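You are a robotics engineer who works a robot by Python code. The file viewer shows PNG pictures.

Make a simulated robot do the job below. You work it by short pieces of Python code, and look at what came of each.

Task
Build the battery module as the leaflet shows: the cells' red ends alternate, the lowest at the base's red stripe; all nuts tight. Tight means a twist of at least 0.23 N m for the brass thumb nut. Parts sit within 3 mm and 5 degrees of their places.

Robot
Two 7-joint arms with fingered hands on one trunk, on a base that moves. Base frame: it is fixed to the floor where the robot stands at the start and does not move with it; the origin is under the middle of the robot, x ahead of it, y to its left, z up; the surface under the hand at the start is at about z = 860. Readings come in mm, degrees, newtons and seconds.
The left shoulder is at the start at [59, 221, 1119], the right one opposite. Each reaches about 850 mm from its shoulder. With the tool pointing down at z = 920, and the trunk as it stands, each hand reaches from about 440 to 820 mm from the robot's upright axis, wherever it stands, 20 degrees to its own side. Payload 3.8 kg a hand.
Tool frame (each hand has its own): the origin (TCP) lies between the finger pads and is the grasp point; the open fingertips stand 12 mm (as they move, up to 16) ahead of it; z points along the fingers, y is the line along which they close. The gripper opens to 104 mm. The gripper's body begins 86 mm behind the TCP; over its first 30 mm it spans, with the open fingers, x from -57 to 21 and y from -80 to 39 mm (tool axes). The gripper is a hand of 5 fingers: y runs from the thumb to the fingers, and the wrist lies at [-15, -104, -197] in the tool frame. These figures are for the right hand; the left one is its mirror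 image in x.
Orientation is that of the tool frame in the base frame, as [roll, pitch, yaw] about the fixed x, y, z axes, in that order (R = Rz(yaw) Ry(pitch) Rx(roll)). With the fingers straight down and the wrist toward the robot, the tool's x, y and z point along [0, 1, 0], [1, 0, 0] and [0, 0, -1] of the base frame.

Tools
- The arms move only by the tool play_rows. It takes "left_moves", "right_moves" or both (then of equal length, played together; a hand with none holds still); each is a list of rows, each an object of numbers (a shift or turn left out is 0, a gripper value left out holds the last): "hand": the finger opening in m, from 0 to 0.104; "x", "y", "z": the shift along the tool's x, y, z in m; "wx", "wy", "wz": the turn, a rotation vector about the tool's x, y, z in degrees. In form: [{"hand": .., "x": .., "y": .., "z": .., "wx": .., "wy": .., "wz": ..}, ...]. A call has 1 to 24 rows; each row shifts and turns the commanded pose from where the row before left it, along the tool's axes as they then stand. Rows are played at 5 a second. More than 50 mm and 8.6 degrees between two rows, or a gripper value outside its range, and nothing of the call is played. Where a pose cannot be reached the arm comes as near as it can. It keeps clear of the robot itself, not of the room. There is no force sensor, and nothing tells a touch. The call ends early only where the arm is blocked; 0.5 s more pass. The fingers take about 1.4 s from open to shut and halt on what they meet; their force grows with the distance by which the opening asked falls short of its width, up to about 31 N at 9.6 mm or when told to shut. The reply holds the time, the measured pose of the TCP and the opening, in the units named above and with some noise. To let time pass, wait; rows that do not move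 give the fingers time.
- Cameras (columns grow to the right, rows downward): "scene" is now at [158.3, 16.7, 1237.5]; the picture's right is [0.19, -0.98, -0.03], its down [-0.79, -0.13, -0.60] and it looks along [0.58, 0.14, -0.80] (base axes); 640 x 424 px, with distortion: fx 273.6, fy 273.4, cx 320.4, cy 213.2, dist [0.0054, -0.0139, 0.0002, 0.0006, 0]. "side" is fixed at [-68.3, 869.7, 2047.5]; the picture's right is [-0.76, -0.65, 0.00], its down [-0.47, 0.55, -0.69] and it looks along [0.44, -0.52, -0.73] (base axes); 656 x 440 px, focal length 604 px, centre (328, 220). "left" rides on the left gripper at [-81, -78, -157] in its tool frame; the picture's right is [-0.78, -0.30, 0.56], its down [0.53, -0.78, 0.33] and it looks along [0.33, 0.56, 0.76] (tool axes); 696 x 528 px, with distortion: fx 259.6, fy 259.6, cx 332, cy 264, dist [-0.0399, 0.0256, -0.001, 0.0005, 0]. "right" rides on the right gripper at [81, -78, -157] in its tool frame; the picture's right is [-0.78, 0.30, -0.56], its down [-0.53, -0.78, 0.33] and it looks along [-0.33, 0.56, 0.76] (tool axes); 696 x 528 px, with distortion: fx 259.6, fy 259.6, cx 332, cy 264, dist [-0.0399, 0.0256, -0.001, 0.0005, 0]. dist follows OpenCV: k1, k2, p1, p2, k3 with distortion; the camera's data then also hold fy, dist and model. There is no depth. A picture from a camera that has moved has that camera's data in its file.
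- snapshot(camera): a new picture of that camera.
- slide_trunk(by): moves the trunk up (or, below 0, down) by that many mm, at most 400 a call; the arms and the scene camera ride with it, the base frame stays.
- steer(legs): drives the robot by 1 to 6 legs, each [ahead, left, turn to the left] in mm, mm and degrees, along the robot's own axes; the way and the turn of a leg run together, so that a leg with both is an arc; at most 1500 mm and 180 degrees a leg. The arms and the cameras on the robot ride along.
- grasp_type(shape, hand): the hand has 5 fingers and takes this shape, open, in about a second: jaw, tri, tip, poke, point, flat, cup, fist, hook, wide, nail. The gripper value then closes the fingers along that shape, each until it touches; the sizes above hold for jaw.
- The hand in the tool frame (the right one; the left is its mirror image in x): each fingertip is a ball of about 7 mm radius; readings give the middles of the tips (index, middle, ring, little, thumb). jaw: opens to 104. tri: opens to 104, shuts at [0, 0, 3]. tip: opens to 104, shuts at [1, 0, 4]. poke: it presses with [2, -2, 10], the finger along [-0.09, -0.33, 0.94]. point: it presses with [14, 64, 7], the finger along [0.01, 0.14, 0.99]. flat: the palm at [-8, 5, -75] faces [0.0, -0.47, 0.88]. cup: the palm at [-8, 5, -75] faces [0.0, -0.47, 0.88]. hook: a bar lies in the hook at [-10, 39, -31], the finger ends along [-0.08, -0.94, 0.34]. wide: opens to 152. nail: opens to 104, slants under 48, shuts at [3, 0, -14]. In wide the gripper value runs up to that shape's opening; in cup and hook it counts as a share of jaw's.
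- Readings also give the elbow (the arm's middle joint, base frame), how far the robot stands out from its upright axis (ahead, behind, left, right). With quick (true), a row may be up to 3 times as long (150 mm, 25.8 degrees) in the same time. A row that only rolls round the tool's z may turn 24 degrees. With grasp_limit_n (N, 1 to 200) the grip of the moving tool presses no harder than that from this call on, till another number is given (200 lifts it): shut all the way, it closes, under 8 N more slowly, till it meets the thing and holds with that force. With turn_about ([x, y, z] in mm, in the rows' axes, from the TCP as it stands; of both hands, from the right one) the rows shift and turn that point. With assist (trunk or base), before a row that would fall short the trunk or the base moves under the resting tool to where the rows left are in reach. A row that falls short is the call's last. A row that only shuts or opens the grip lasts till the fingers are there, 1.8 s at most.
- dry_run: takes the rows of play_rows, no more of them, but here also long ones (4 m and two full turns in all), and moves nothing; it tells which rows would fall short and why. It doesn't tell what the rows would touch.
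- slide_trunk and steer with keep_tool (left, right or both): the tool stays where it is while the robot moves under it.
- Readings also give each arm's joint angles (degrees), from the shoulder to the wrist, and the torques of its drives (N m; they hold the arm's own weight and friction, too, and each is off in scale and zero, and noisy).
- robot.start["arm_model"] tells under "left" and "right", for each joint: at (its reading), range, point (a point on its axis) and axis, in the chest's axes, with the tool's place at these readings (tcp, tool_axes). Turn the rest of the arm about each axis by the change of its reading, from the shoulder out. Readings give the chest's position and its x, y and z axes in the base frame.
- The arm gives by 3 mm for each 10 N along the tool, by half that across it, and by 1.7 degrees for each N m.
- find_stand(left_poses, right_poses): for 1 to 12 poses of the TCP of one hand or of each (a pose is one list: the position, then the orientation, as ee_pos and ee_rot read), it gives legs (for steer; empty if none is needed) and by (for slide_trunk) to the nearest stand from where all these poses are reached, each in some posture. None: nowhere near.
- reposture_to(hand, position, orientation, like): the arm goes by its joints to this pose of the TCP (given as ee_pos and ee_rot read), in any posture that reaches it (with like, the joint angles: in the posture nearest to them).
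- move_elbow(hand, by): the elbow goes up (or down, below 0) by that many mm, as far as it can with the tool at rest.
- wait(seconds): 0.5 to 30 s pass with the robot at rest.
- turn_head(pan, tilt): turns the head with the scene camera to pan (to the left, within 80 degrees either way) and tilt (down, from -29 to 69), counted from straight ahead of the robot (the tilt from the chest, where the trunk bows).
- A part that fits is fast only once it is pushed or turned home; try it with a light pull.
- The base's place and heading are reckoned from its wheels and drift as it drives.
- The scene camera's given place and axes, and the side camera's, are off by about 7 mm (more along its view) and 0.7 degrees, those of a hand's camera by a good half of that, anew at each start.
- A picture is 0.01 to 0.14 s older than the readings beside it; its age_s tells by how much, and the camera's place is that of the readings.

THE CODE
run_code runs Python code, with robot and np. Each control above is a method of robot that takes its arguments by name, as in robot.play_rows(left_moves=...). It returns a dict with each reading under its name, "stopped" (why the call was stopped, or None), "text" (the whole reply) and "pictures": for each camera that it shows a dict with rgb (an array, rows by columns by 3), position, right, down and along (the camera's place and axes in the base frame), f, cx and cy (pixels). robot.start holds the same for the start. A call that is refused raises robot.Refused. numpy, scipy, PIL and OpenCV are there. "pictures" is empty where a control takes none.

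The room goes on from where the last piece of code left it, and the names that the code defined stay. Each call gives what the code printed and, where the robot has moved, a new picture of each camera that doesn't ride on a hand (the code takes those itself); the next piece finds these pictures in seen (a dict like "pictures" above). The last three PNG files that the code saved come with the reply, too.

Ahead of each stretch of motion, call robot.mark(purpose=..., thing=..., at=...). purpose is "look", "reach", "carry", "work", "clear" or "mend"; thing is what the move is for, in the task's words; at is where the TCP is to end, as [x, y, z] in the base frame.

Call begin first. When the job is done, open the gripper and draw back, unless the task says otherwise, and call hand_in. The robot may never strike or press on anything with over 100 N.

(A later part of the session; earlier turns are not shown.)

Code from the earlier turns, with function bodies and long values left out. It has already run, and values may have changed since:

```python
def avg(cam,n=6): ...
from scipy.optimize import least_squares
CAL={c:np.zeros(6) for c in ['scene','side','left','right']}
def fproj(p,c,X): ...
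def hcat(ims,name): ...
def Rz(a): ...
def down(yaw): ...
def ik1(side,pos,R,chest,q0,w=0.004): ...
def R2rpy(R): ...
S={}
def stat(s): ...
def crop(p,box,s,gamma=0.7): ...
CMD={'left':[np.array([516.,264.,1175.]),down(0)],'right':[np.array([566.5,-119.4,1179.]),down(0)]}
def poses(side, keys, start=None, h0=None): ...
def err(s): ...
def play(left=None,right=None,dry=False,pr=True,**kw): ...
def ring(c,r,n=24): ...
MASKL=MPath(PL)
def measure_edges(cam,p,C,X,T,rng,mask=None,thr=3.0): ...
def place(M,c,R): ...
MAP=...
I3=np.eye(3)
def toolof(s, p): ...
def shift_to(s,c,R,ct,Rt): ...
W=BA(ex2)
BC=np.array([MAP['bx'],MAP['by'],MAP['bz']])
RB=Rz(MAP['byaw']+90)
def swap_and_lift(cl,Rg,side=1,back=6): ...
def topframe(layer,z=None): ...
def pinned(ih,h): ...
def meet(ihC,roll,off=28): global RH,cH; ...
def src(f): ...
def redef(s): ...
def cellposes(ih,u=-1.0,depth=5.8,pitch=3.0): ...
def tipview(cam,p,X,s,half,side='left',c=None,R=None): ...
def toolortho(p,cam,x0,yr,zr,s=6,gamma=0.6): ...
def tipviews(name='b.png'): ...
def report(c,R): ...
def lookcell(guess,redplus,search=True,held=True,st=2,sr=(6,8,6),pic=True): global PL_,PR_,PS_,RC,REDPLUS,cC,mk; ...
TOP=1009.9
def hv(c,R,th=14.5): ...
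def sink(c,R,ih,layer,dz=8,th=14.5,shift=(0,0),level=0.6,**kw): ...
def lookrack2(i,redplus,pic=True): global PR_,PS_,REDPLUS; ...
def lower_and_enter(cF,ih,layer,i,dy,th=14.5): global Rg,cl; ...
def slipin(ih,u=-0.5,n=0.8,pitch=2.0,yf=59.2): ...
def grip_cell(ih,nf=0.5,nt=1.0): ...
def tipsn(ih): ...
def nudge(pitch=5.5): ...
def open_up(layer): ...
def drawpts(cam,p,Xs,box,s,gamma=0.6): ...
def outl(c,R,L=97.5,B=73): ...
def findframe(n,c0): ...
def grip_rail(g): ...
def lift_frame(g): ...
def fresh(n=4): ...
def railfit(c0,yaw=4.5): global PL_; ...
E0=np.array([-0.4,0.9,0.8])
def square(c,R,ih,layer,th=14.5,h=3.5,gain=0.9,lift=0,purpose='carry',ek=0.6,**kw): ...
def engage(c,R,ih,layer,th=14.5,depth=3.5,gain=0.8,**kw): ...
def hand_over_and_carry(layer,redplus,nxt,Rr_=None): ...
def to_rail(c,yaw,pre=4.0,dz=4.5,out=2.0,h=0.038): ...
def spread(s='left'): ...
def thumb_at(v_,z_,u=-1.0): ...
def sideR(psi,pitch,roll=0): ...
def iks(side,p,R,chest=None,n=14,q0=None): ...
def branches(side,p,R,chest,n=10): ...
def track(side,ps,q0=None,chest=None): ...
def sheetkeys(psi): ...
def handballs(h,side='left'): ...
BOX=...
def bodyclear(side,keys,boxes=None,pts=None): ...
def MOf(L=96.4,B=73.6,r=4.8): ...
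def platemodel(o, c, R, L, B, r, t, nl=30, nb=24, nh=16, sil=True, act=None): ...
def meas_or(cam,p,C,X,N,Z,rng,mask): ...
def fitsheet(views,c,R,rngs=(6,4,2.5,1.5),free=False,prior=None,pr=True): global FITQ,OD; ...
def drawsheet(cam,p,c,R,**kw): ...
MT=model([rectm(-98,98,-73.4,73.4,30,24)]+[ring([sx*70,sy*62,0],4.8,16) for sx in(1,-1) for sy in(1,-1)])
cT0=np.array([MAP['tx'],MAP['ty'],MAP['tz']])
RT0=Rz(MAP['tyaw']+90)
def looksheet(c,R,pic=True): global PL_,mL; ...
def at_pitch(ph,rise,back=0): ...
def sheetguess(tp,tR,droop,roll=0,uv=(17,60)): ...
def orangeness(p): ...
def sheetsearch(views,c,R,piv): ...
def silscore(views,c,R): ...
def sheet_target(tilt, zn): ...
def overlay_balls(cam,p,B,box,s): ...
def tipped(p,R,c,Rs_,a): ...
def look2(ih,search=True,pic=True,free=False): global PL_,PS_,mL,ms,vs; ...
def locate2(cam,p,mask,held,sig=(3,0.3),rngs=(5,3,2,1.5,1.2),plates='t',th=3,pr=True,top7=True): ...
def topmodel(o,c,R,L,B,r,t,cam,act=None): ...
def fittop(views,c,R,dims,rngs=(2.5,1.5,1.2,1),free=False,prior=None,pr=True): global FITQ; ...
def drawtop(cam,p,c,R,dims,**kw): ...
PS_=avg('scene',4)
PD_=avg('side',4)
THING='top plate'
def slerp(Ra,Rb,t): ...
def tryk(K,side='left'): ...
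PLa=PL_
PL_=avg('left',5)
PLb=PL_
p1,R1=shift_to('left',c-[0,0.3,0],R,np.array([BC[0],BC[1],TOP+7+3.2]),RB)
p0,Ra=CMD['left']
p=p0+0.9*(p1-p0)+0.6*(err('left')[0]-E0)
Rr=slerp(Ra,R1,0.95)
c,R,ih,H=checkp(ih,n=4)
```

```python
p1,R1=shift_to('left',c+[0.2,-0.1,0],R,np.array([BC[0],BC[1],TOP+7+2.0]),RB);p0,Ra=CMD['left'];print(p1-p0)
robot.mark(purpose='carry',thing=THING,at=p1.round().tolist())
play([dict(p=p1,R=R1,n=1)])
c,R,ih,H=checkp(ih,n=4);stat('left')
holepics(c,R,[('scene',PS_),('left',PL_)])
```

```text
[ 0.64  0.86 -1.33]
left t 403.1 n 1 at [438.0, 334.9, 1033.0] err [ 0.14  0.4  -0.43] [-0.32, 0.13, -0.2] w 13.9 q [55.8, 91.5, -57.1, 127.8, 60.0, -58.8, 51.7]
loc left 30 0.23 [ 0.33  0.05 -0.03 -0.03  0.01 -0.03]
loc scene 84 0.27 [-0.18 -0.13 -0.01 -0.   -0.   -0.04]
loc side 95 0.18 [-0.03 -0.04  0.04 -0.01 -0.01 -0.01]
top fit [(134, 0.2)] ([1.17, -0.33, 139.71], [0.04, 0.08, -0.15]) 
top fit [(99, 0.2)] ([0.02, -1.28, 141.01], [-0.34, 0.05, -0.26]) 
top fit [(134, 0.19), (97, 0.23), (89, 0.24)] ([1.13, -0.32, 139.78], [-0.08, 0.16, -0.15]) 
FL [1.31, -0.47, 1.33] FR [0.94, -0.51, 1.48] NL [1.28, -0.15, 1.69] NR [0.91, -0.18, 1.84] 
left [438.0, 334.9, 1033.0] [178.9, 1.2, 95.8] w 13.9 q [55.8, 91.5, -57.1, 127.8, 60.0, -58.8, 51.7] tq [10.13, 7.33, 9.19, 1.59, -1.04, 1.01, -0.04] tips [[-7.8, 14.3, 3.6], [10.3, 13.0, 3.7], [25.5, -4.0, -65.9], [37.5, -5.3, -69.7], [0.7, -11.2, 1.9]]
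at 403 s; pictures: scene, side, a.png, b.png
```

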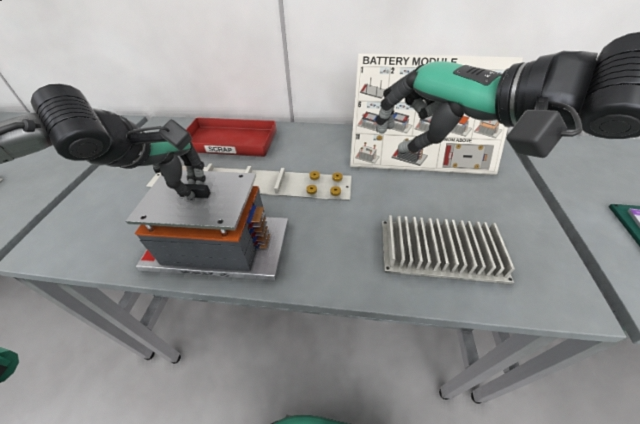

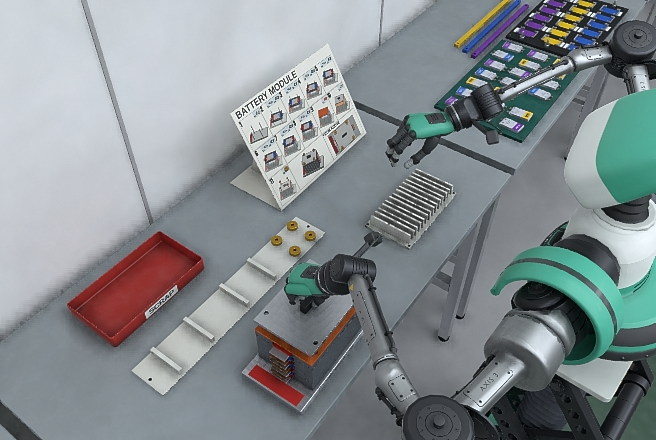

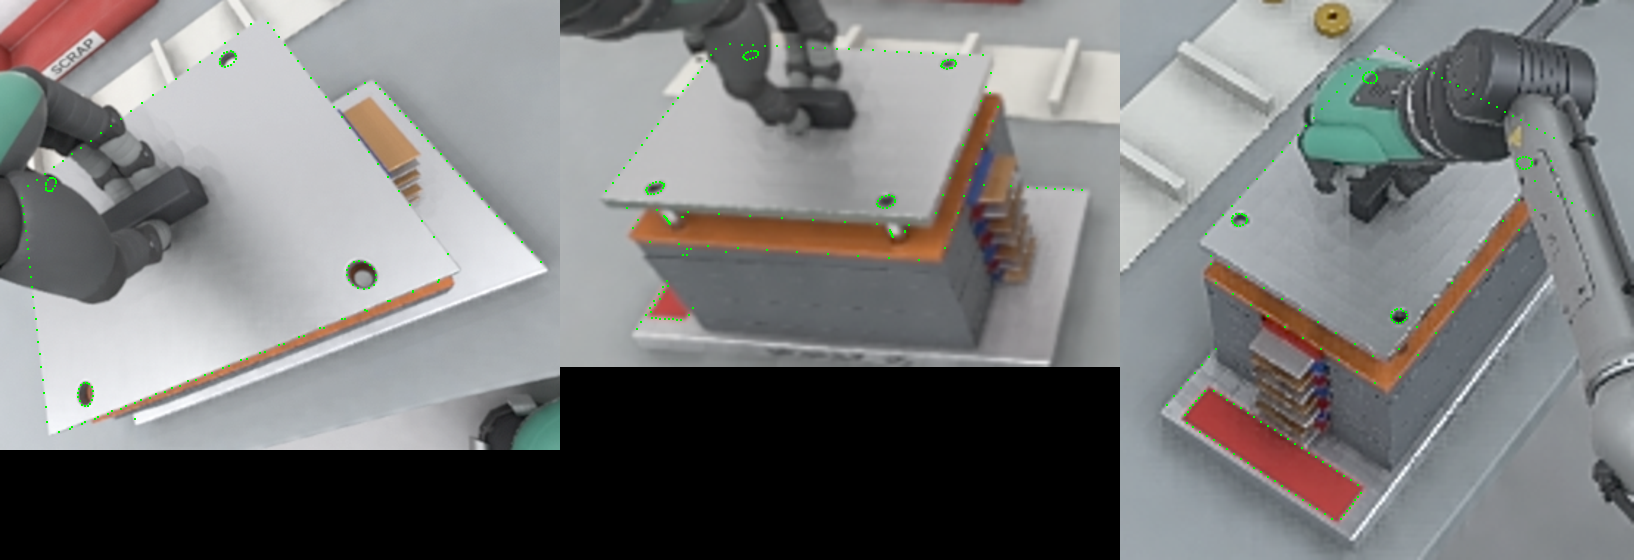

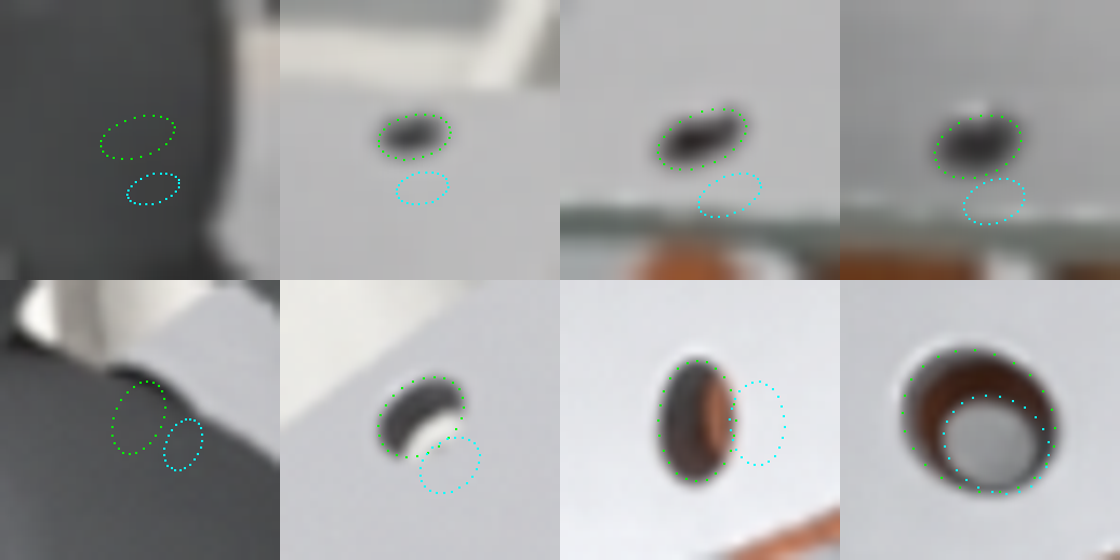

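```python
p0,Ra=CMD['left'];p=p0+[-0.75,0.3,0];Rr=Rz(0.1)@Ra
robot.mark(purpose='carry',thing=THING,at=(p-[0,0,6]).round().tolist())
play([dict(p=p-[0,0,0.2],R=Rr,n=1),dict(p=p-[0,0,0.7],n=1),dict(p=p-[0,0,5.5],n=3)])
c,R,ih,H=checkp(ih,n=4);stat('left')
holepics(c,R,[('scene',PS_),('left',PL_)])
```

```text
left t 404.3 n 5 at [436.5, 335.2, 1029.2] err [-0.61  0.4   1.27] [-0.32, 0.13, -0.2] w 14.2 q [55.3, 91.8, -57.5, 128.1, 59.2, -58.1, 52.4]
loc left 30 0.18 [-0.2   0.15  0.26 -0.02 -0.02 -0.02]
loc scene 57 0.31 [-0.37 -0.2  -0.03  0.   -0.02 -0.03]
loc side 95 0.18 [-0.02 -0.02  0.07 -0.02 -0.01 -0.  ]
top fit [(135, 0.18)] ([-1.03, 0.37, 135.02], [-0.67, -1.04, -0.52]) 
top fit [(98, 0.15)] ([-1.43, -0.15, 135.64], [-0.87, -0.8, -0.65]) 
top fit [(135, 0.18), (98, 0.16), (91, 0.16)] ([-1.05, 0.37, 135.11], [-0.8, -0.86, -0.51]) 
FL [-0.27, -0.22, -3.33] FR [-1.53, -0.33, -1.17] NL [-0.36, 0.87, -5.01] NR [-1.62, 0.76, -2.85] 
left [436.5, 335.2, 1029.2] [178.9, 1.2, 95.9] w 14.2 q [55.3, 91.8, -57.5, 128.1, 59.2, -58.1, 52.4] tq [10.12, 6.57, 9.08, 2.1, -1.17, 0.94, 0.02] tips [[-8.3, 13.2, 3.4], [7.5, 12.4, 3.2], [25.5, -4.0, -65.9], [37.5, -5.3, -69.7], [1.3, -11.7, 1.8]]
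at 404 s; pictures: scene, side, a.png, b.png
```

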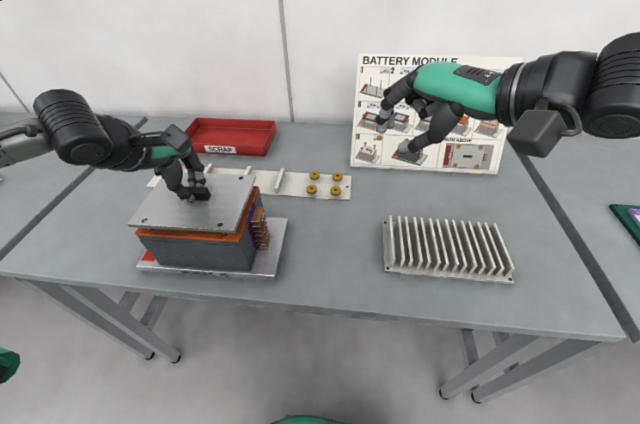

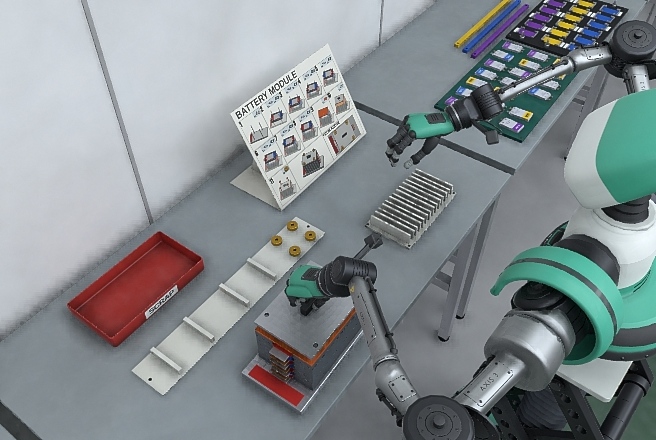

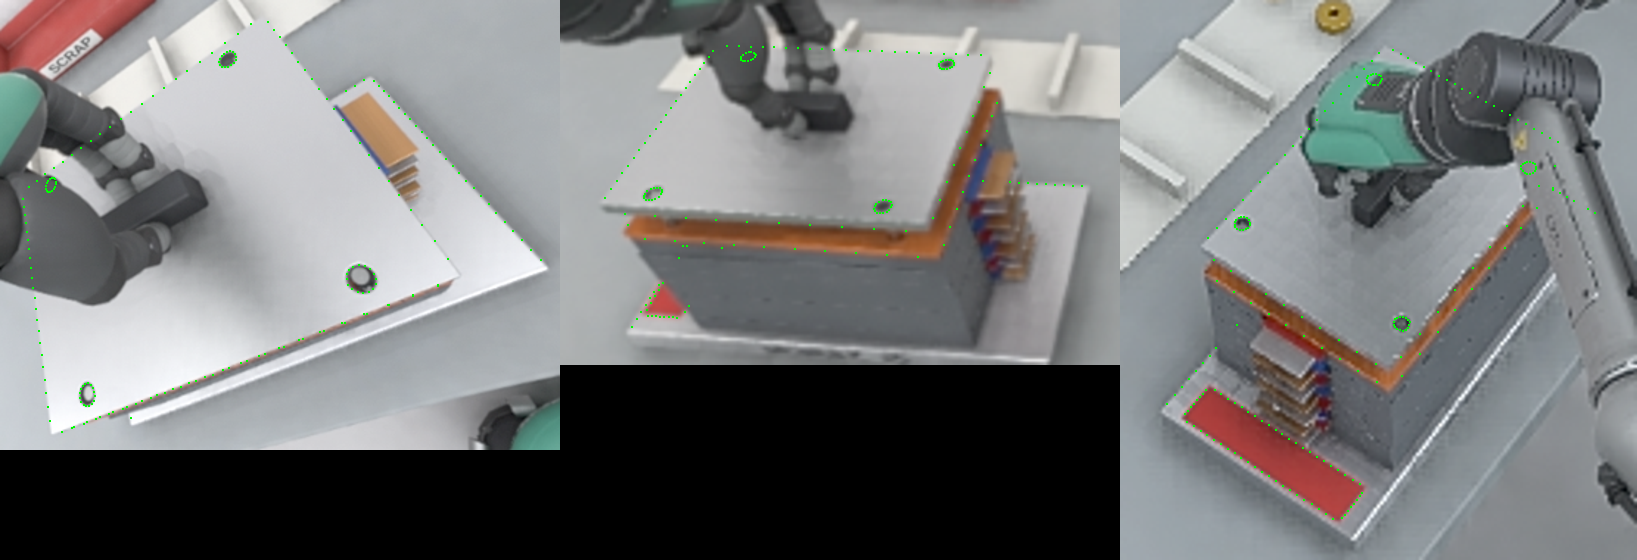

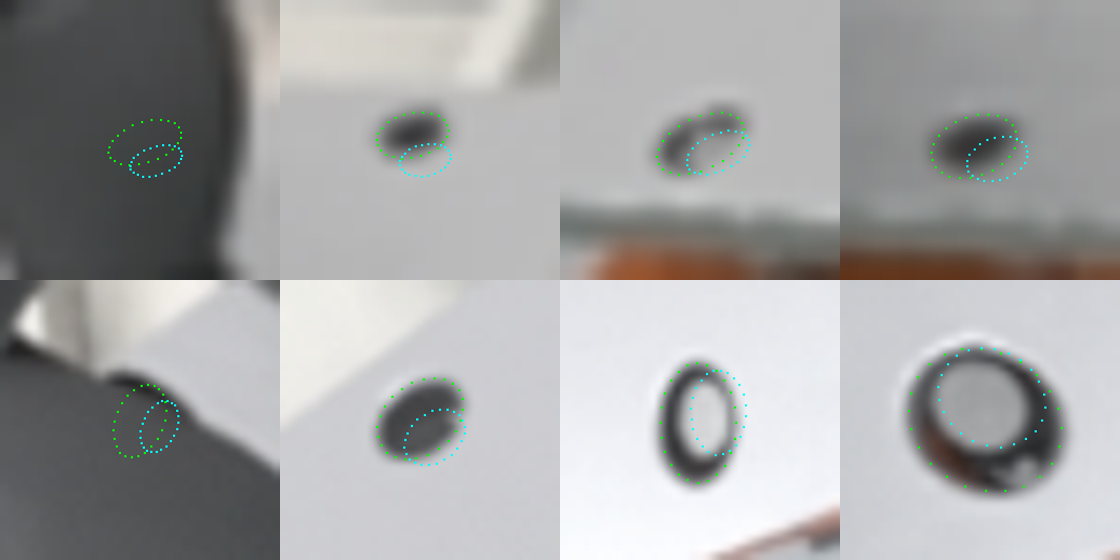

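```python
p0,Ra=CMD['left'];p=p0+[0.5,-0.1,0];Rr=Rz(0.45)@Ra
robot.mark(purpose='carry',thing=THING,at=(p-[0,0,4]).round().tolist())
play([dict(p=p-[0,0,0.3],R=Rr,n=1),dict(p=p-[0,0,4],n=2)])
c,R,ih,H=checkp(ih,n=3);stat('left')
```

```text
left t 405.4 n 3 at [437.2, 333.9, 1024.2] err [-0.41 -0.8   0.27] [0.16, 0.29, -0.26] w 14.2 q [54.8, 91.2, -57.8, 128.0, 57.8, -58.6, 53.3]
loc left 31 0.21 [ 0.04 -0.46 -0.1  -0.01 -0.   -0.04]
loc scene 59 0.34 [-0.29 -0.22  0.05  0.   -0.01 -0.03]
loc side 94 0.18 [-0.02 -0.04  0.01 -0.01 -0.01 -0.01]
top fit [(134, 0.2)] ([-0.3, 0.31, 129.04], [-0.48, -0.45, -0.64]) 
top fit [(100, 0.15)] ([-1.61, -0.65, 131.15], [-0.62, -0.56, -0.72]) 
top fit [(134, 0.22), (97, 0.28), (94, 0.28)] ([-0.3, 0.3, 129.22], [-0.47, -0.47, -0.62]) 
FL [0.58, -0.35, -9.16] FR [-0.94, -0.5, -7.9] NL [0.45, 0.98, -10.07] NR [-1.07, 0.84, -8.81] 
left [437.2, 333.9, 1024.2] [179.0, 0.7, 96.3] w 14.2 q [54.8, 91.2, -57.8, 128.0, 57.8, -58.6, 53.3] tq [10.23, 7.39, 9.18, 2.3, -1.14, 0.96, 0.03] tips [[-7.3, 12.7, 3.7], [9.2, 13.1, 3.8], [25.5, -4.0, -65.9], [37.5, -5.3, -69.7], [1.3, -11.7, 1.8]]
at 405 s; pictures: scene, side, a.png
```

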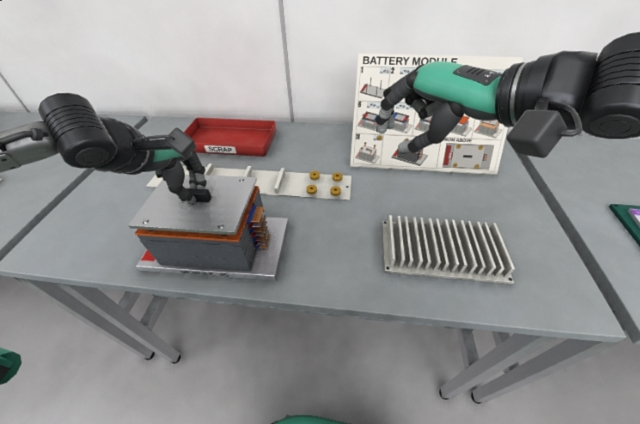

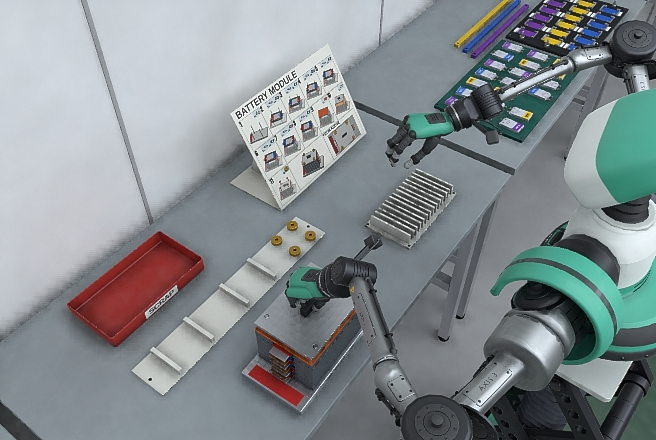

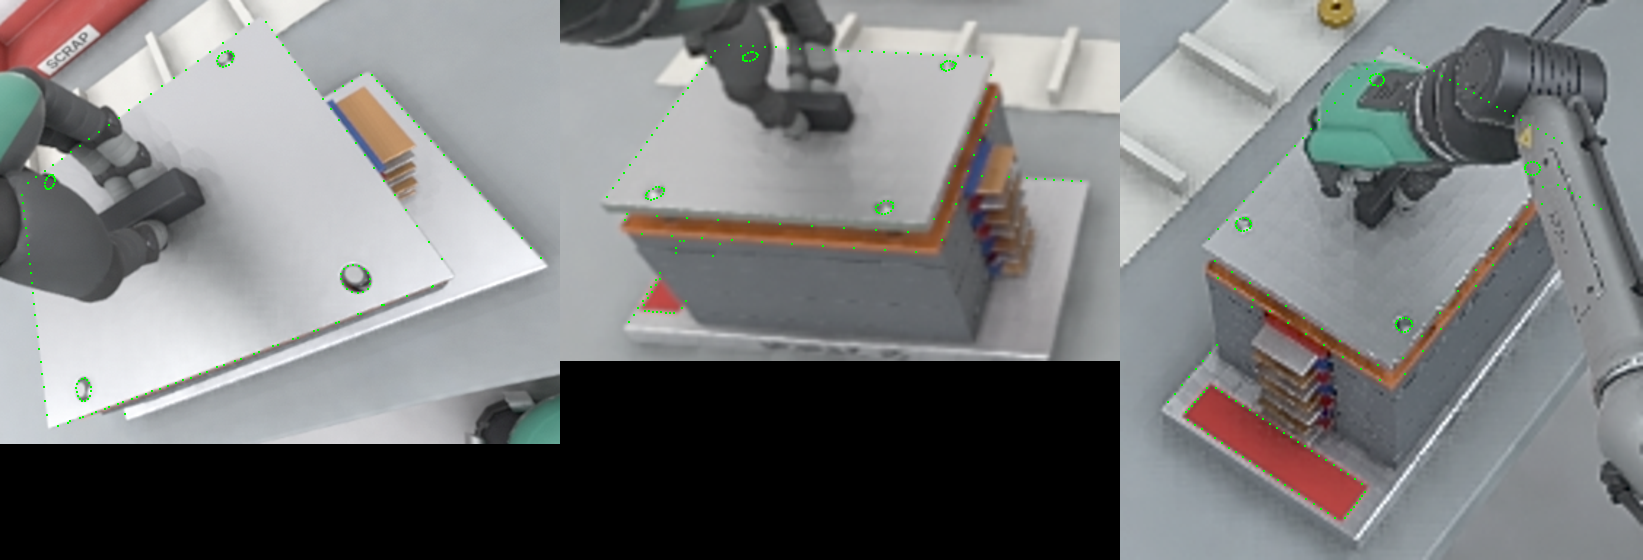

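```python
p0,Ra=CMD['left'];p=p0+[0.2,0.1,0]
robot.mark(purpose='carry',thing=THING,at=(p-[0,0,16]).round().tolist())
play([dict(p=p-[0,0,11],R=Rz(0.2)@Ra,n=2),dict(p=p-[0,0,16.3],n=2)])
c,R,ih,H=checkp(ih,n=3);stat('left')
```

```text
left t 406.5 n 4 at [436.0, 334.9, 1007.3] err [-1.81  0.1  -0.33] [0.12, -0.22, 0.05] w 14.2 q [53.2, 90.8, -59.1, 127.9, 54.3, -56.8, 55.7]
loc left 167 0.23 [-0.01  0.66  0.25 -0.06 -0.02  0.03]
loc scene 141 0.2 [-0.15 -0.01 -0.04 -0.   -0.03 -0.06]
loc side 175 0.26 [-0.21  0.09  0.12 -0.01 -0.03 -0.02]
top fit [(131, 0.2)] ([0.32, -0.02, 113.7], [0.1, -0.24, 0.04]) 
top fit [(97, 0.16)] ([-0.46, -1.22, 115.38], [0.28, 0.16, 0.23]) 
top fit [(131, 0.27), (95, 0.24), (88, 0.46)] ([0.36, -0.13, 113.81], [0.53, -0.43, 0.1]) 
FL [0.28, 0.03, -23.27] FR [0.52, 0.06, -24.45] NL [0.3, -0.18, -24.32] NR [0.55, -0.15, -25.51] 
left [436.0, 334.9, 1007.3] [178.5, 0.8, 96.8] w 14.2 q [53.2, 90.8, -59.1, 127.9, 54.3, -56.8, 55.7] tq [9.58, 7.65, 8.35, 2.08, -1.04, 0.61, -0.05] tips [[-7.3, 12.7, 3.7], [8.4, 12.9, 2.6], [25.5, -4.0, -65.9], [37.5, -5.3, -69.7], [1.3, -11.7, 1.8]]
at 406 s; pictures: scene, side, a.png
```

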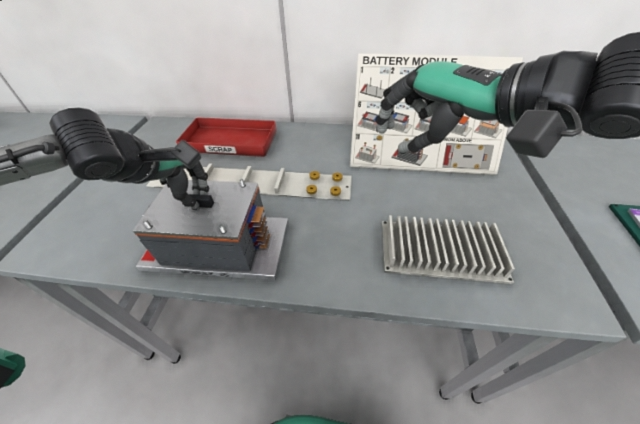

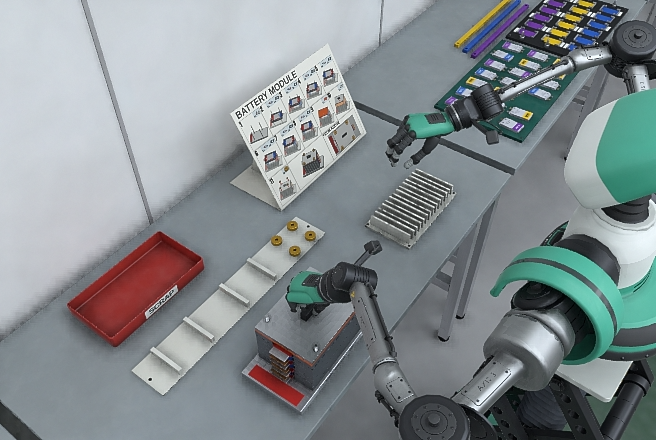

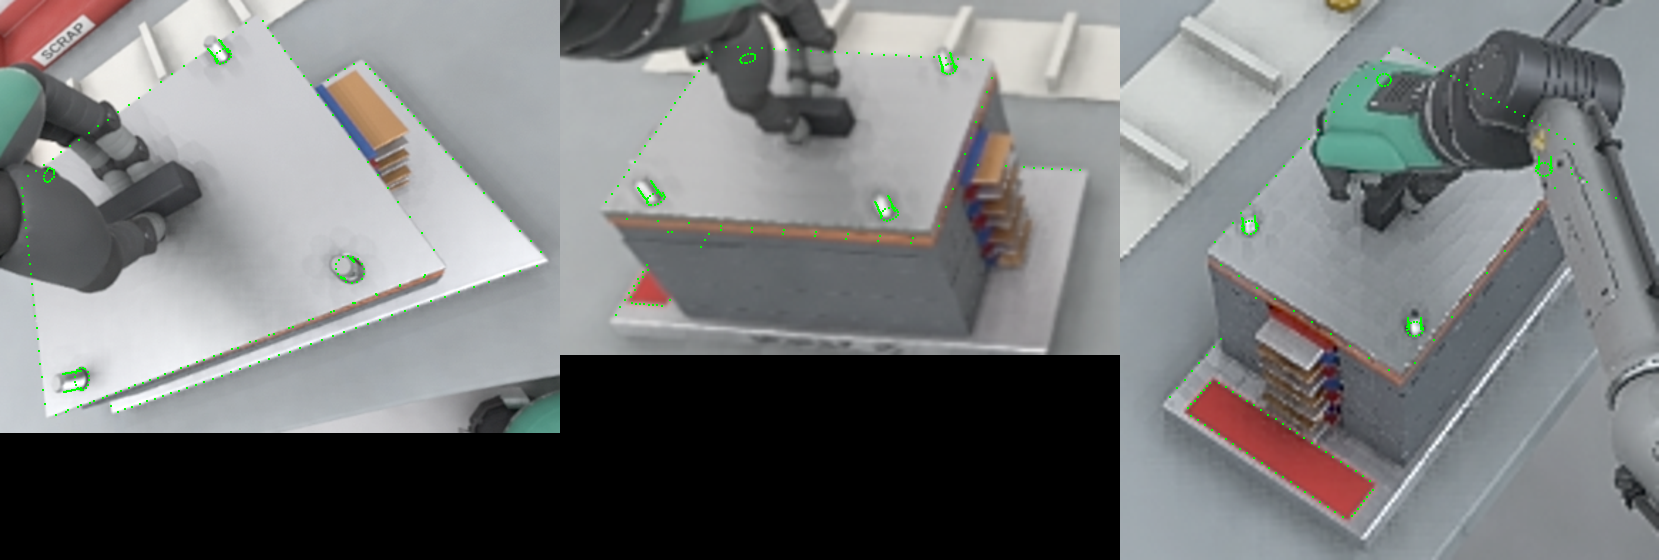

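```python
cTP,RTP=c.copy(),R.copy()
hcat([crop(PLb,(465,60,696,290),4,0.8),crop(PLa,(480,195,660,325),4.5,0.8)],'a.png')
PLc=avg('left',10);hcat([crop(PLc,(455,330,500,375),14,0.8),crop(PLc,(365,185,405,225),15,0.8),crop(PLc,(265,415,305,455),15,0.8)],'b.png')
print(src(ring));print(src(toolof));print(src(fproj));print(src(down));print(MAP)
```

```text
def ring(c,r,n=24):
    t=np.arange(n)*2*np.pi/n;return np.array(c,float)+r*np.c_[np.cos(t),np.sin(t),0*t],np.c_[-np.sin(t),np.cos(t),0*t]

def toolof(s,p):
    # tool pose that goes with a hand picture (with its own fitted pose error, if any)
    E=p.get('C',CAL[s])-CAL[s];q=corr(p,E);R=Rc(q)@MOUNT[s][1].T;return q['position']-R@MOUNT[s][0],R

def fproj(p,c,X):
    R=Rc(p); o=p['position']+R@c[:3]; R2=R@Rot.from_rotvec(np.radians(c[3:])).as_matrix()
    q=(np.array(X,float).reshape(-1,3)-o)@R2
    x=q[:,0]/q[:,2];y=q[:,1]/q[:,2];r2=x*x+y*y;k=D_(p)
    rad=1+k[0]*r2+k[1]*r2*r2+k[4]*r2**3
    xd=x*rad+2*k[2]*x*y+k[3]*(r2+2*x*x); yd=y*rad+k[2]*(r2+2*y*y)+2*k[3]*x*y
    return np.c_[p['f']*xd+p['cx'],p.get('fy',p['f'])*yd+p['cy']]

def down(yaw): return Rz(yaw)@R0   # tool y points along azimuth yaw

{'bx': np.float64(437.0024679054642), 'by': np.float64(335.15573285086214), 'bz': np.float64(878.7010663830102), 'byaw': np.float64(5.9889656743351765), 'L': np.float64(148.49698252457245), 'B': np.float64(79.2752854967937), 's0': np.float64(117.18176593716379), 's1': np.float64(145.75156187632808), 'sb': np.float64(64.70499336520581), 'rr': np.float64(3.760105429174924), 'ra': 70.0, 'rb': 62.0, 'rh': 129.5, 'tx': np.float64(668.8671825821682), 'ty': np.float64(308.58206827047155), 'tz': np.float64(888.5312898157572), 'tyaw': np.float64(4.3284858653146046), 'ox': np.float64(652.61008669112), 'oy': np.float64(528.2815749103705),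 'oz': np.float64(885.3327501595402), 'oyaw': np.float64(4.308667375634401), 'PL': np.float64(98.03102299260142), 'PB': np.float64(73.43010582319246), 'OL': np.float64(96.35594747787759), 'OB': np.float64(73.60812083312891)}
at 406 s; pictures: a.png, b.png
```

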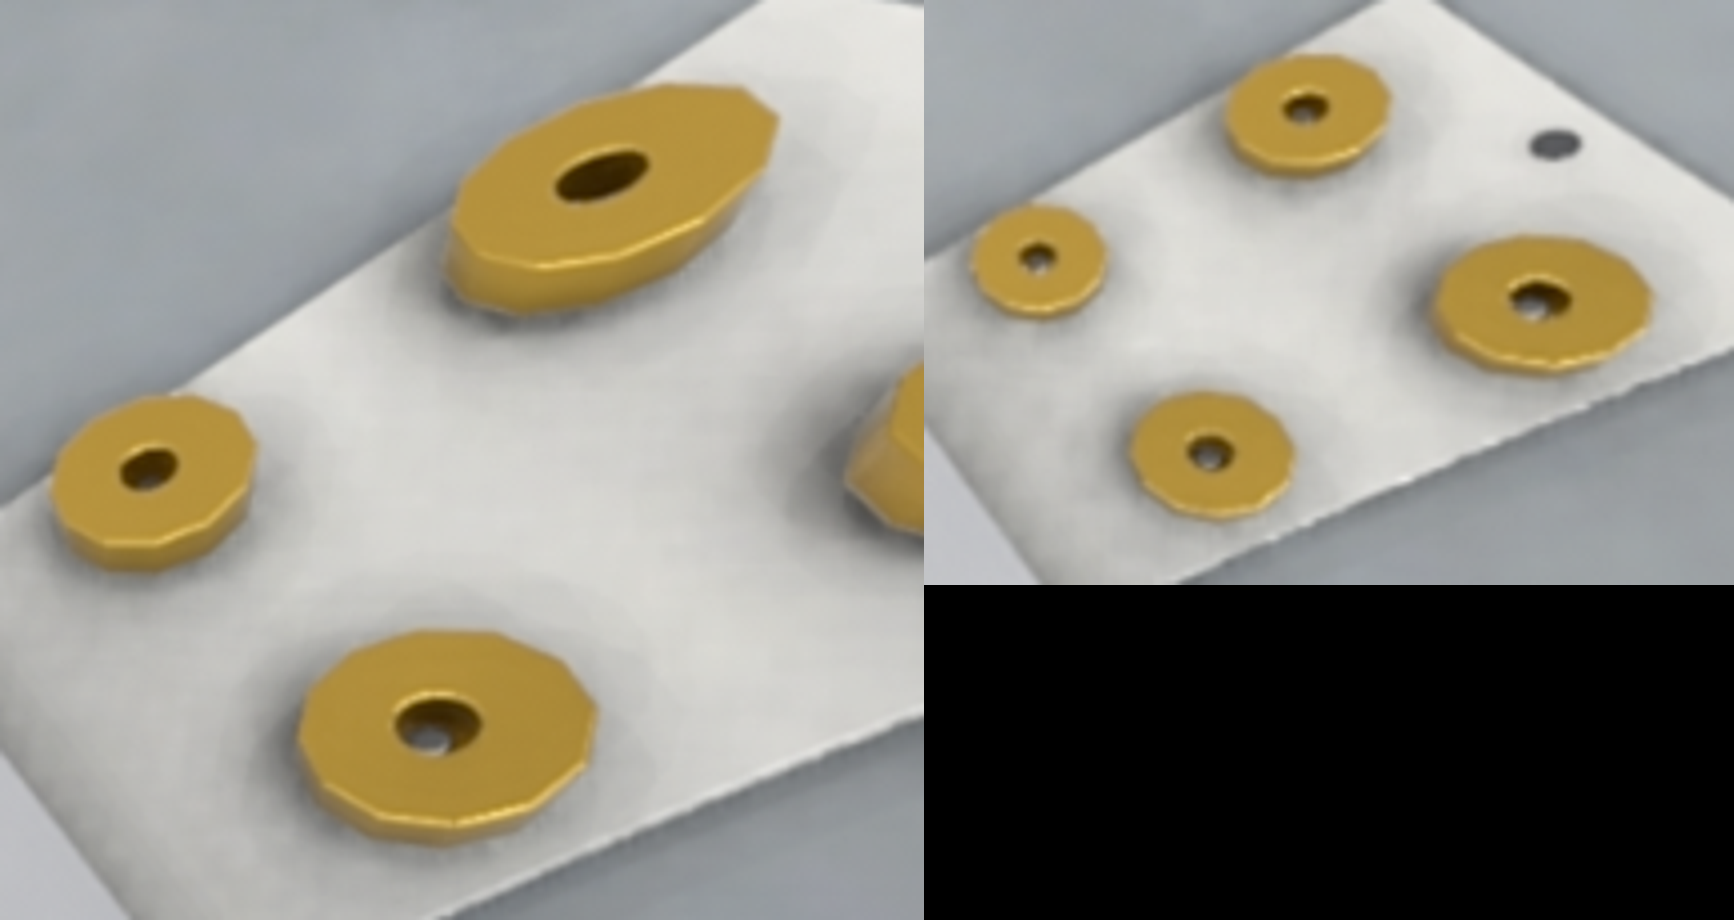

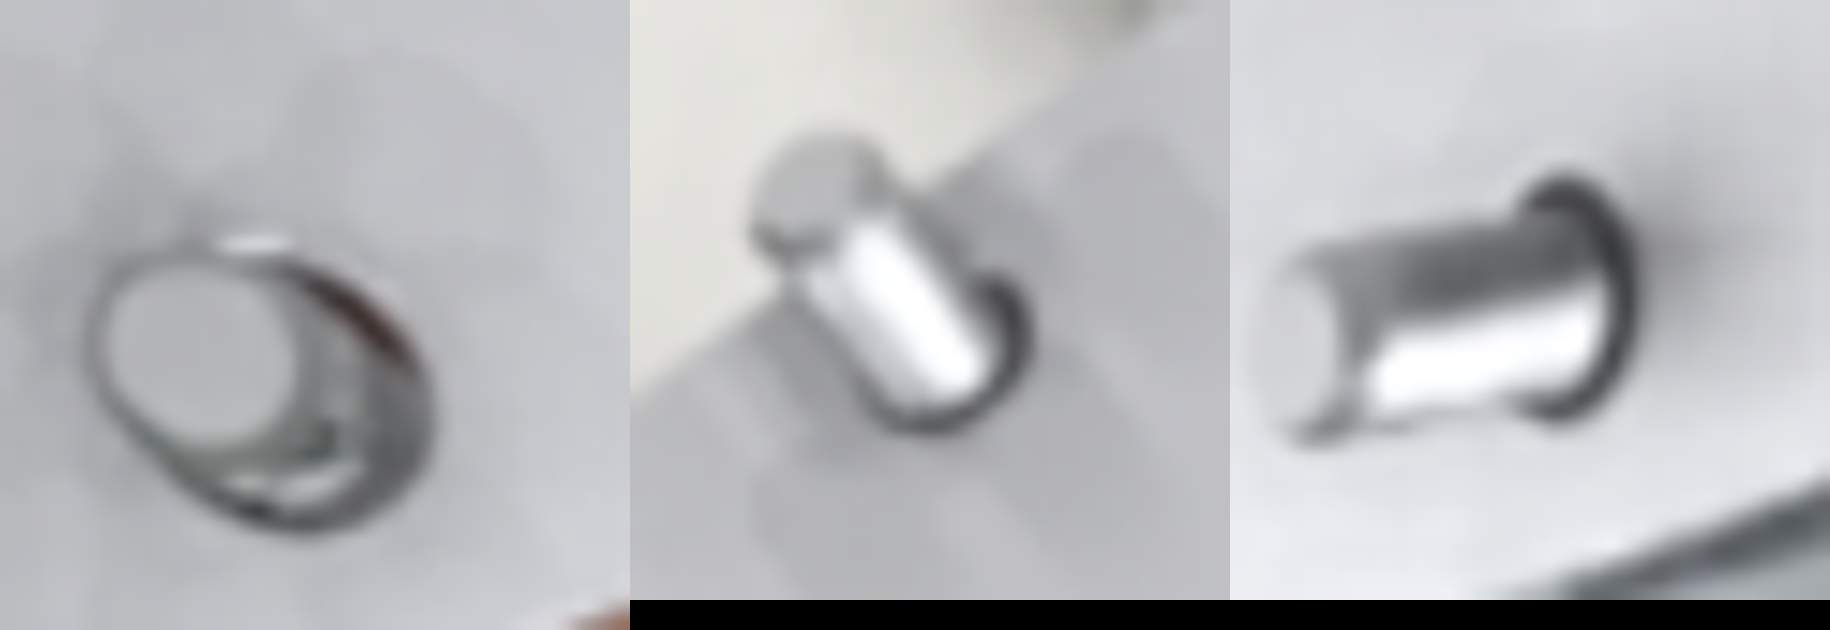

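```python
redef('''
def nutact(o,Rn=15,th=12):
    a=np.radians(30*np.arange(12)+15);n=np.c_[np.cos(a),np.sin(a)];return (n@o[:2])>Rn*np.cos(np.radians(15))+1
def nutm(act,Rn,th,rh,k=3,topall=False):
    a=np.radians(30*np.arange(13));V=np.c_[Rn*np.cos(a),Rn*np.sin(a),0*a];ps=[]
    for i in range(12):
        A=V[i]+0.12*(V[i+1]-V[i]);B=V[i]+0.88*(V[i+1]-V[i])
        ps.append(segn(A-[0,0,th],B-[0,0,th],k) if act[i] else segn(A,B,k))
        if act[i] and topall: ps.append(segn(A,B,k))
    if rh: ps.append(ring([0,0,0],rh,14))
    return model(ps)
def fitnut(views,c,R,d,free=(0,1,2,5),rngs=(4,2.5,1.5,1),hole=True,ph=True,prior=None):
    # d=(circumradius, thickness, hole radius); free: indices into [x,y,z,rx,ry,rz,Rn,th,rh]
    best=None;free=list(free)
    for a0 in((0,10,20) if ph else (0,)):
        c1=np.array(c,float);R1=R@Rz(a0);d1=np.array(d,float)
        for rng in rngs:
            D=[]
            for cam,p,m,wt in views:
                C=p.get('C',CAL[cam]);act=nutact((p['position']-c1)@R1,*d1[:2]);M=nutm(act,d1[0],d1[1],d1[2] if hole else 0);ok,uv,nr=measure_edges(cam,p,C,*place(M,c1,R1),rng,m);D.append((p,C,act,ok,uv,nr,wt))
            def g(y,pr=True):
                x=np.zeros(9);x[free]=y;R2=Rot.from_rotvec(np.radians(x[3:6])).as_matrix()@R1;d2=d1+x[6:]
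                r=[wt*((fproj(p,C,c1+x[:3]+nutm(act,d2[0],d2[1],d2[2] if hole else 0)[0][ok]@R2.T)-uv[ok])*nr[ok]).sum(1) for p,C,act,ok,uv,nr,wt in D]
                return np.concatenate(r+([1e-2*y]+([prior(c1+x[:3],R2)] if prior else []) if pr else []))
            y=least_squares(g,np.zeros(len(free)),loss='cauchy',f_scale=max(0.3,rng/5)).x;x=np.zeros(9);x[free]=y;res=g(y,False)
            c1=c1+x[:3];R1=Rot.from_rotvec(np.radians(x[3:6])).as_matrix()@R1;d1=d1+x[6:]
        sc=np.sum(1/(1+(res/0.25)**2))
        if best is None or sc>best[0]: best=(sc,c1,R1,d1,len(res),np.median(np.abs(res)))
    return best[1:]
def drawnut(cam,p,c,R,d,size=420,hole=True,m=14):
    return draw(cam,p,nutm(nutact((p['position']-c)@R,*d[:2]),d[0],d[1],d[2] if hole else 0),c,R,size=size,m=m)
''')
# locate the two earlier pictures on the plate as it lay
for p in(PLa,PLb):
    X,T=place(MT,cT0,RT0);E=np.zeros(6)
    for rg in(4,2,1.5,1):
        ok,uv,nr=measure_edges('left',p,CAL['left']+E,X,T,rg,MASKL)
        E=least_squares(lambda e:np.r_[((fproj(p,CAL['left']+e,X[ok])-uv[ok])*nr[ok]).sum(1),0.8*e/[1,1,1,.1,.1,.1]],E,loss='cauchy',f_scale=0.5).x
    p['C']=CAL['left']+E;print(E)
NUT={};ims=[]
for k in('nNL','nFL','nFR','nNR'):
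    V=[('left',PLa,None,1)]+([('left',PLb,None,1)] if k!='nNR' else [])
    cn,Rn_,d,n,q=fitnut(V,W[k],I3,[15,12,4.2],free=(0,1,2,5,6,7,8) if k!='nNR' else (0,1,5))
    NUT[k]=(cn,Rn_);print(k,cn,R2rpy(Rn_)[2]%30,d,n,round(q,2));ims.append(drawnut('left',V[-1][1],cn,Rn_,d))
hcat(ims,'a.png')
```

```text
[-0.28  0.38  0.19 -0.01 -0.01  0.01]
[-1.63  0.02  0.89  0.05  0.01 -0.15]
nNL [649.59 161.66 877.23] 5.017265611093208 [15.06  9.15  4.19] 98 0.12
nFL [709.53 166.19 877.02] 5.893706698530659 [15.01  9.21  4.03] 98 0.14
nFR [714.08 101.74 877.73] 4.551024129743597 [14.96  9.17  4.03] 100 0.15
nNR [654.92  96.56 877.04] 4.5477372310018485 [15.  12.   4.2] 48 0.23
at 406 s; pictures: a.png
```

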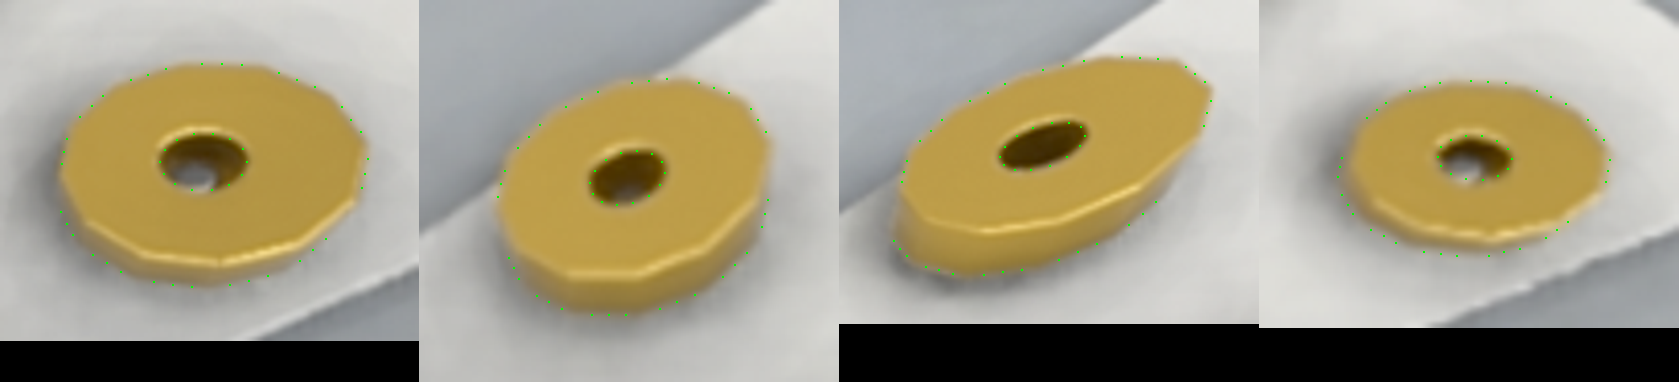

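```python
ND=np.array([15,9.2,4.1])
NUT['nNR']=fitnut([('left',PLa,None,1)],W['nNR'],I3,ND,free=(0,1,5))[:2];print(NUT['nNR'][0])
ROD={nm:BC+RB@[sx*70,sy*62,TOP-BC[2]] for nm,sx,sy in(('FL',1,-1),('FR',-1,-1),('NL',1,1),('NR',-1,1))};print(ROD)
CH=(np.array(S['chest position']),np.array(S['chest axes']).T)
q0=np.array(S['left_joint angles'])
for nm,q_ in ROD.items():
    P=q_+[0,0,8];qs=ik1('left',P,down(0),CH,q0,w=0.02)[0];print(nm)
    for sg in(1,-1):
        q=qs.copy();out=[]
        for y in range(0,sg*200,sg*10):
            q,e,m=ik1('left',P,down(y),CH,q,w=0.02)
            if e>1.5: break
            if y%30==0: print('  ',y,q.round().tolist(),round(m))
        print('  limit',y)
for k,(cn,_) in NUT.items():
    for y in(-30,-10,10):
        q,e,m=ik1('left',cn+[0,0,0.5],down(y),CH,np.array([63,38,-62,60,50,-51,27.]),w=0.02);print(k,y,q.round(),round(e,1),round(m))
```

```text
[654.69  96.86 877.04]
{'FL': array([ 491.36,  411.24, 1009.9 ]), 'FR': array([ 505.97,  272.01, 1009.9 ]), 'NL': array([ 368.04,  398.3 , 1009.9 ]), 'NR': array([ 382.64,  259.07, 1009.9 ])}
FL
   0 [56.0, 86.0, -57.0, 107.0, 71.0, -53.0, 26.0] 37
   30 [57.0, 81.0, -57.0, 112.0, 51.0, -72.0, 65.0] 32
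   60 [62.0, 70.0, -60.0, 107.0, 44.0, -96.0, 91.0] 19
   90 [81.0, 61.0, -81.0, 96.0, 52.0, -109.0, 118.0] 6
   120 [105.0, 50.0, -114.0, 80.0, 80.0, -109.0, 145.0] 6
   150 [109.0, 40.0, -128.0, 61.0, 105.0, -109.0, 163.0] 6
  limit 180
   0 [56.0, 86.0, -57.0, 107.0, 71.0, -53.0, 26.0] 37
   -30 [55.0, 83.0, -55.0, 96.0, 100.0, -54.0, -24.0] 48
   -60 [58.0, 73.0, -52.0, 79.0, 112.0, -74.0, -61.0] 41
   -90 [69.0, 61.0, -57.0, 61.0, 111.0, -96.0, -90.0] 19
   -120 [86.0, 50.0, -82.0, 44.0, 116.0, -110.0, -122.0] 5
   -150 [97.0, 39.0, -114.0, 35.0, 125.0, -115.0, -154.0] 0
  limit -180
FR
   0 [62.0, 69.0, -60.0, 115.0, 54.0, -68.0, 47.0] 29
   30 [65.0, 61.0, -63.0, 115.0, 42.0, -90.0, 78.0] 25
   60 [79.0, 52.0, -79.0, 107.0, 47.0, -106.0, 108.0] 9
   90 [103.0, 41.0, -109.0, 93.0, 73.0, -106.0, 139.0] 9
   120 [111.0, 30.0, -125.0, 77.0, 99.0, -105.0, 159.0] 10
   150 [115.0, 19.0, -144.0, 61.0, 130.0, -102.0, 172.0] 0
  limit 160
   0 [62.0, 69.0, -60.0, 115.0, 54.0, -68.0, 47.0] 29
   -30 [61.0, 71.0, -58.0, 107.0, 79.0, -57.0, 4.0] 37
   -60 [61.0, 65.0, -55.0, 94.0, 100.0, -67.0, -39.0] 48
   -90 [66.0, 55.0, -56.0, 78.0, 108.0, -86.0, -71.0] 29
   -120 [79.0, 45.0, -70.0, 62.0, 113.0, -102.0, -100.0] 13
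   -150 [94.0, 35.0, -100.0, 50.0, 123.0, -110.0, -132.0] 5
   -180 [102.0, 27.0, -119.0, 50.0, 125.0, -112.0, -161.0] 3
  limit -190
NL
   0 [56.0, 113.0, -66.0, 132.0, 72.0, -39.0, 34.0] 12
   30 [57.0, 106.0, -65.0, 137.0, 52.0, -64.0, 76.0] 7
   60 [58.0, 92.0, -62.0, 135.0, 50.0, -93.0, 104.0] 9
   90 [70.0, 80.0, -72.0, 126.0, 57.0, -114.0, 129.0] 1
   120 [113.0, 70.0, -119.0, 113.0, 80.0, -114.0, 160.0] 1
  limit 140
   0 [56.0, 113.0, -66.0, 132.0, 72.0, -39.0, 34.0] 12
   -30 [63.0, 110.0, -72.0, 121.0, 108.0, -42.0, -25.0] 23
   -60 [69.0, 101.0, -75.0, 109.0, 124.0, -60.0, -63.0] 35
   -90 [71.0, 90.0, -73.0, 97.0, 126.0, -81.0, -87.0] 34
   -120 [75.0, 79.0, -75.0, 89.0, 122.0, -100.0, -108.0] 15
   -150 [92.0, 72.0, -95.0, 87.0, 117.0, -111.0, -132.0] 4
   -180 [113.0, 66.0, -121.0, 91.0, 112.0, -112.0, -156.0] 3
  limit -190
NR
   0 [54.0, 90.0, -58.0, 142.0, 52.0, -65.0, 61.0] 2
   30 [57.0, 76.0, -61.0, 142.0, 43.0, -94.0, 91.0] 2
   60 [82.0, 64.0, -86.0, 134.0, 53.0, -112.0, 124.0] 3
   90 [114.0, 51.0, -119.0, 123.0, 81.0, -107.0, 157.0] 8
  limit 120
   0 [54.0, 90.0, -58.0, 142.0, 52.0, -65.0, 61.0] 2
   -30 [54.0, 95.0, -59.0, 135.0, 77.0, -46.0, 15.0] 9
   -60 [55.0, 90.0, -58.0, 123.0, 106.0, -53.0, -33.0] 21
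   -90 [57.0, 79.0, -56.0, 111.0, 116.0, -73.0, -64.0] 33
   -120 [63.0, 67.0, -60.0, 101.0, 117.0, -93.0, -87.0] 22
   -150 [80.0, 60.0, -79.0, 95.0, 118.0, -105.0, -110.0] 10
   -180 [103.0, 52.0, -108.0, 95.0, 120.0, -107.0, -137.0] 8
  limit -190
nNL -30 [ 61.  29. -62.  59.  65. -48.  -7.] 0.0 52
nNL -10 [ 61.  30. -66.  66.  46. -51.  28.] 0.0 53
nNL 10 [ 61.  26. -66.  67.  31. -61.  54.] 0.0 49
nFL -30 [ 73.   6. -53.  12.  75. -45. -37.] 2.6 10
nFL -10 [ 68.  14. -63.  34.  54. -44.  10.] 0.0 32
nFL 10 [ 69.  12. -68.  36.  39. -51.  42.] 0.0 34
nFR -30 [ 74.   0. -62.  11.  77. -41. -29.] 7.6 9
nFR -10 [ 71.   2. -64.  22.  52. -42.  11.] 0.1 20
nFR 10 [ 73.  -2. -70.  19.  39. -47.  42.] 0.1 17
nNR -30 [ 63.  21. -65.  55.  60. -48.  -0.] 0.0 44
nNR -10 [ 63.  21. -68.  61.  41. -53.  33.] 0.0 44
nNR 10 [ 63.  17. -69.  60.  29. -63.  58.] 0.0 40
at 406 s; pictures: none, as the robot has not moved
```

```python
BOX['module']=(BC+[0,0,57],RB,[98,73,57]);BOX['handle']=(BC+[0,0,124.5],RB,[28,7,11])
RNG=down(-10);OFFN=np.array([0.6,1.5,0])
p0,Ra=CMD['left'];cn=NUT['nNL'][0];gN=np.r_[(cn-RNG@OFFN)[:2],878.0]
K1=[dict(p=p0+[0,0,0.2],h=0.022,n=2),dict(p=p0+[0,0,8],h=0.03,n=1),dict(p=p0+[0,0,30],h=0.038,n=1)]
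robot.mark(purpose='clear',thing='top plate',at=K1[-1]['p'].round().tolist())
K2=[dict(p=gN+[0,0,26],via=[640,170,1095],R=RNG,h=0.044,n=12)]
bodyclear('left',K1+K2,boxes=['module','handle','tabs']);print(tryk(K1+K2+[dict(p=gN)]))
ps=poses('left',K1+K2);print(max(np.linalg.norm(a[0]-b[0]) for a,b in zip(ps[:-1],ps[1:])))
```

```text
left {'module': (3.7, 1), 'tabs': (19.7, 1), 'handle': (-3.3, 0), 'rods': (30.1, 6)}
(17, 'every row is in reach')
42.47239449042526
at 406 s; pictures: scene, side
```

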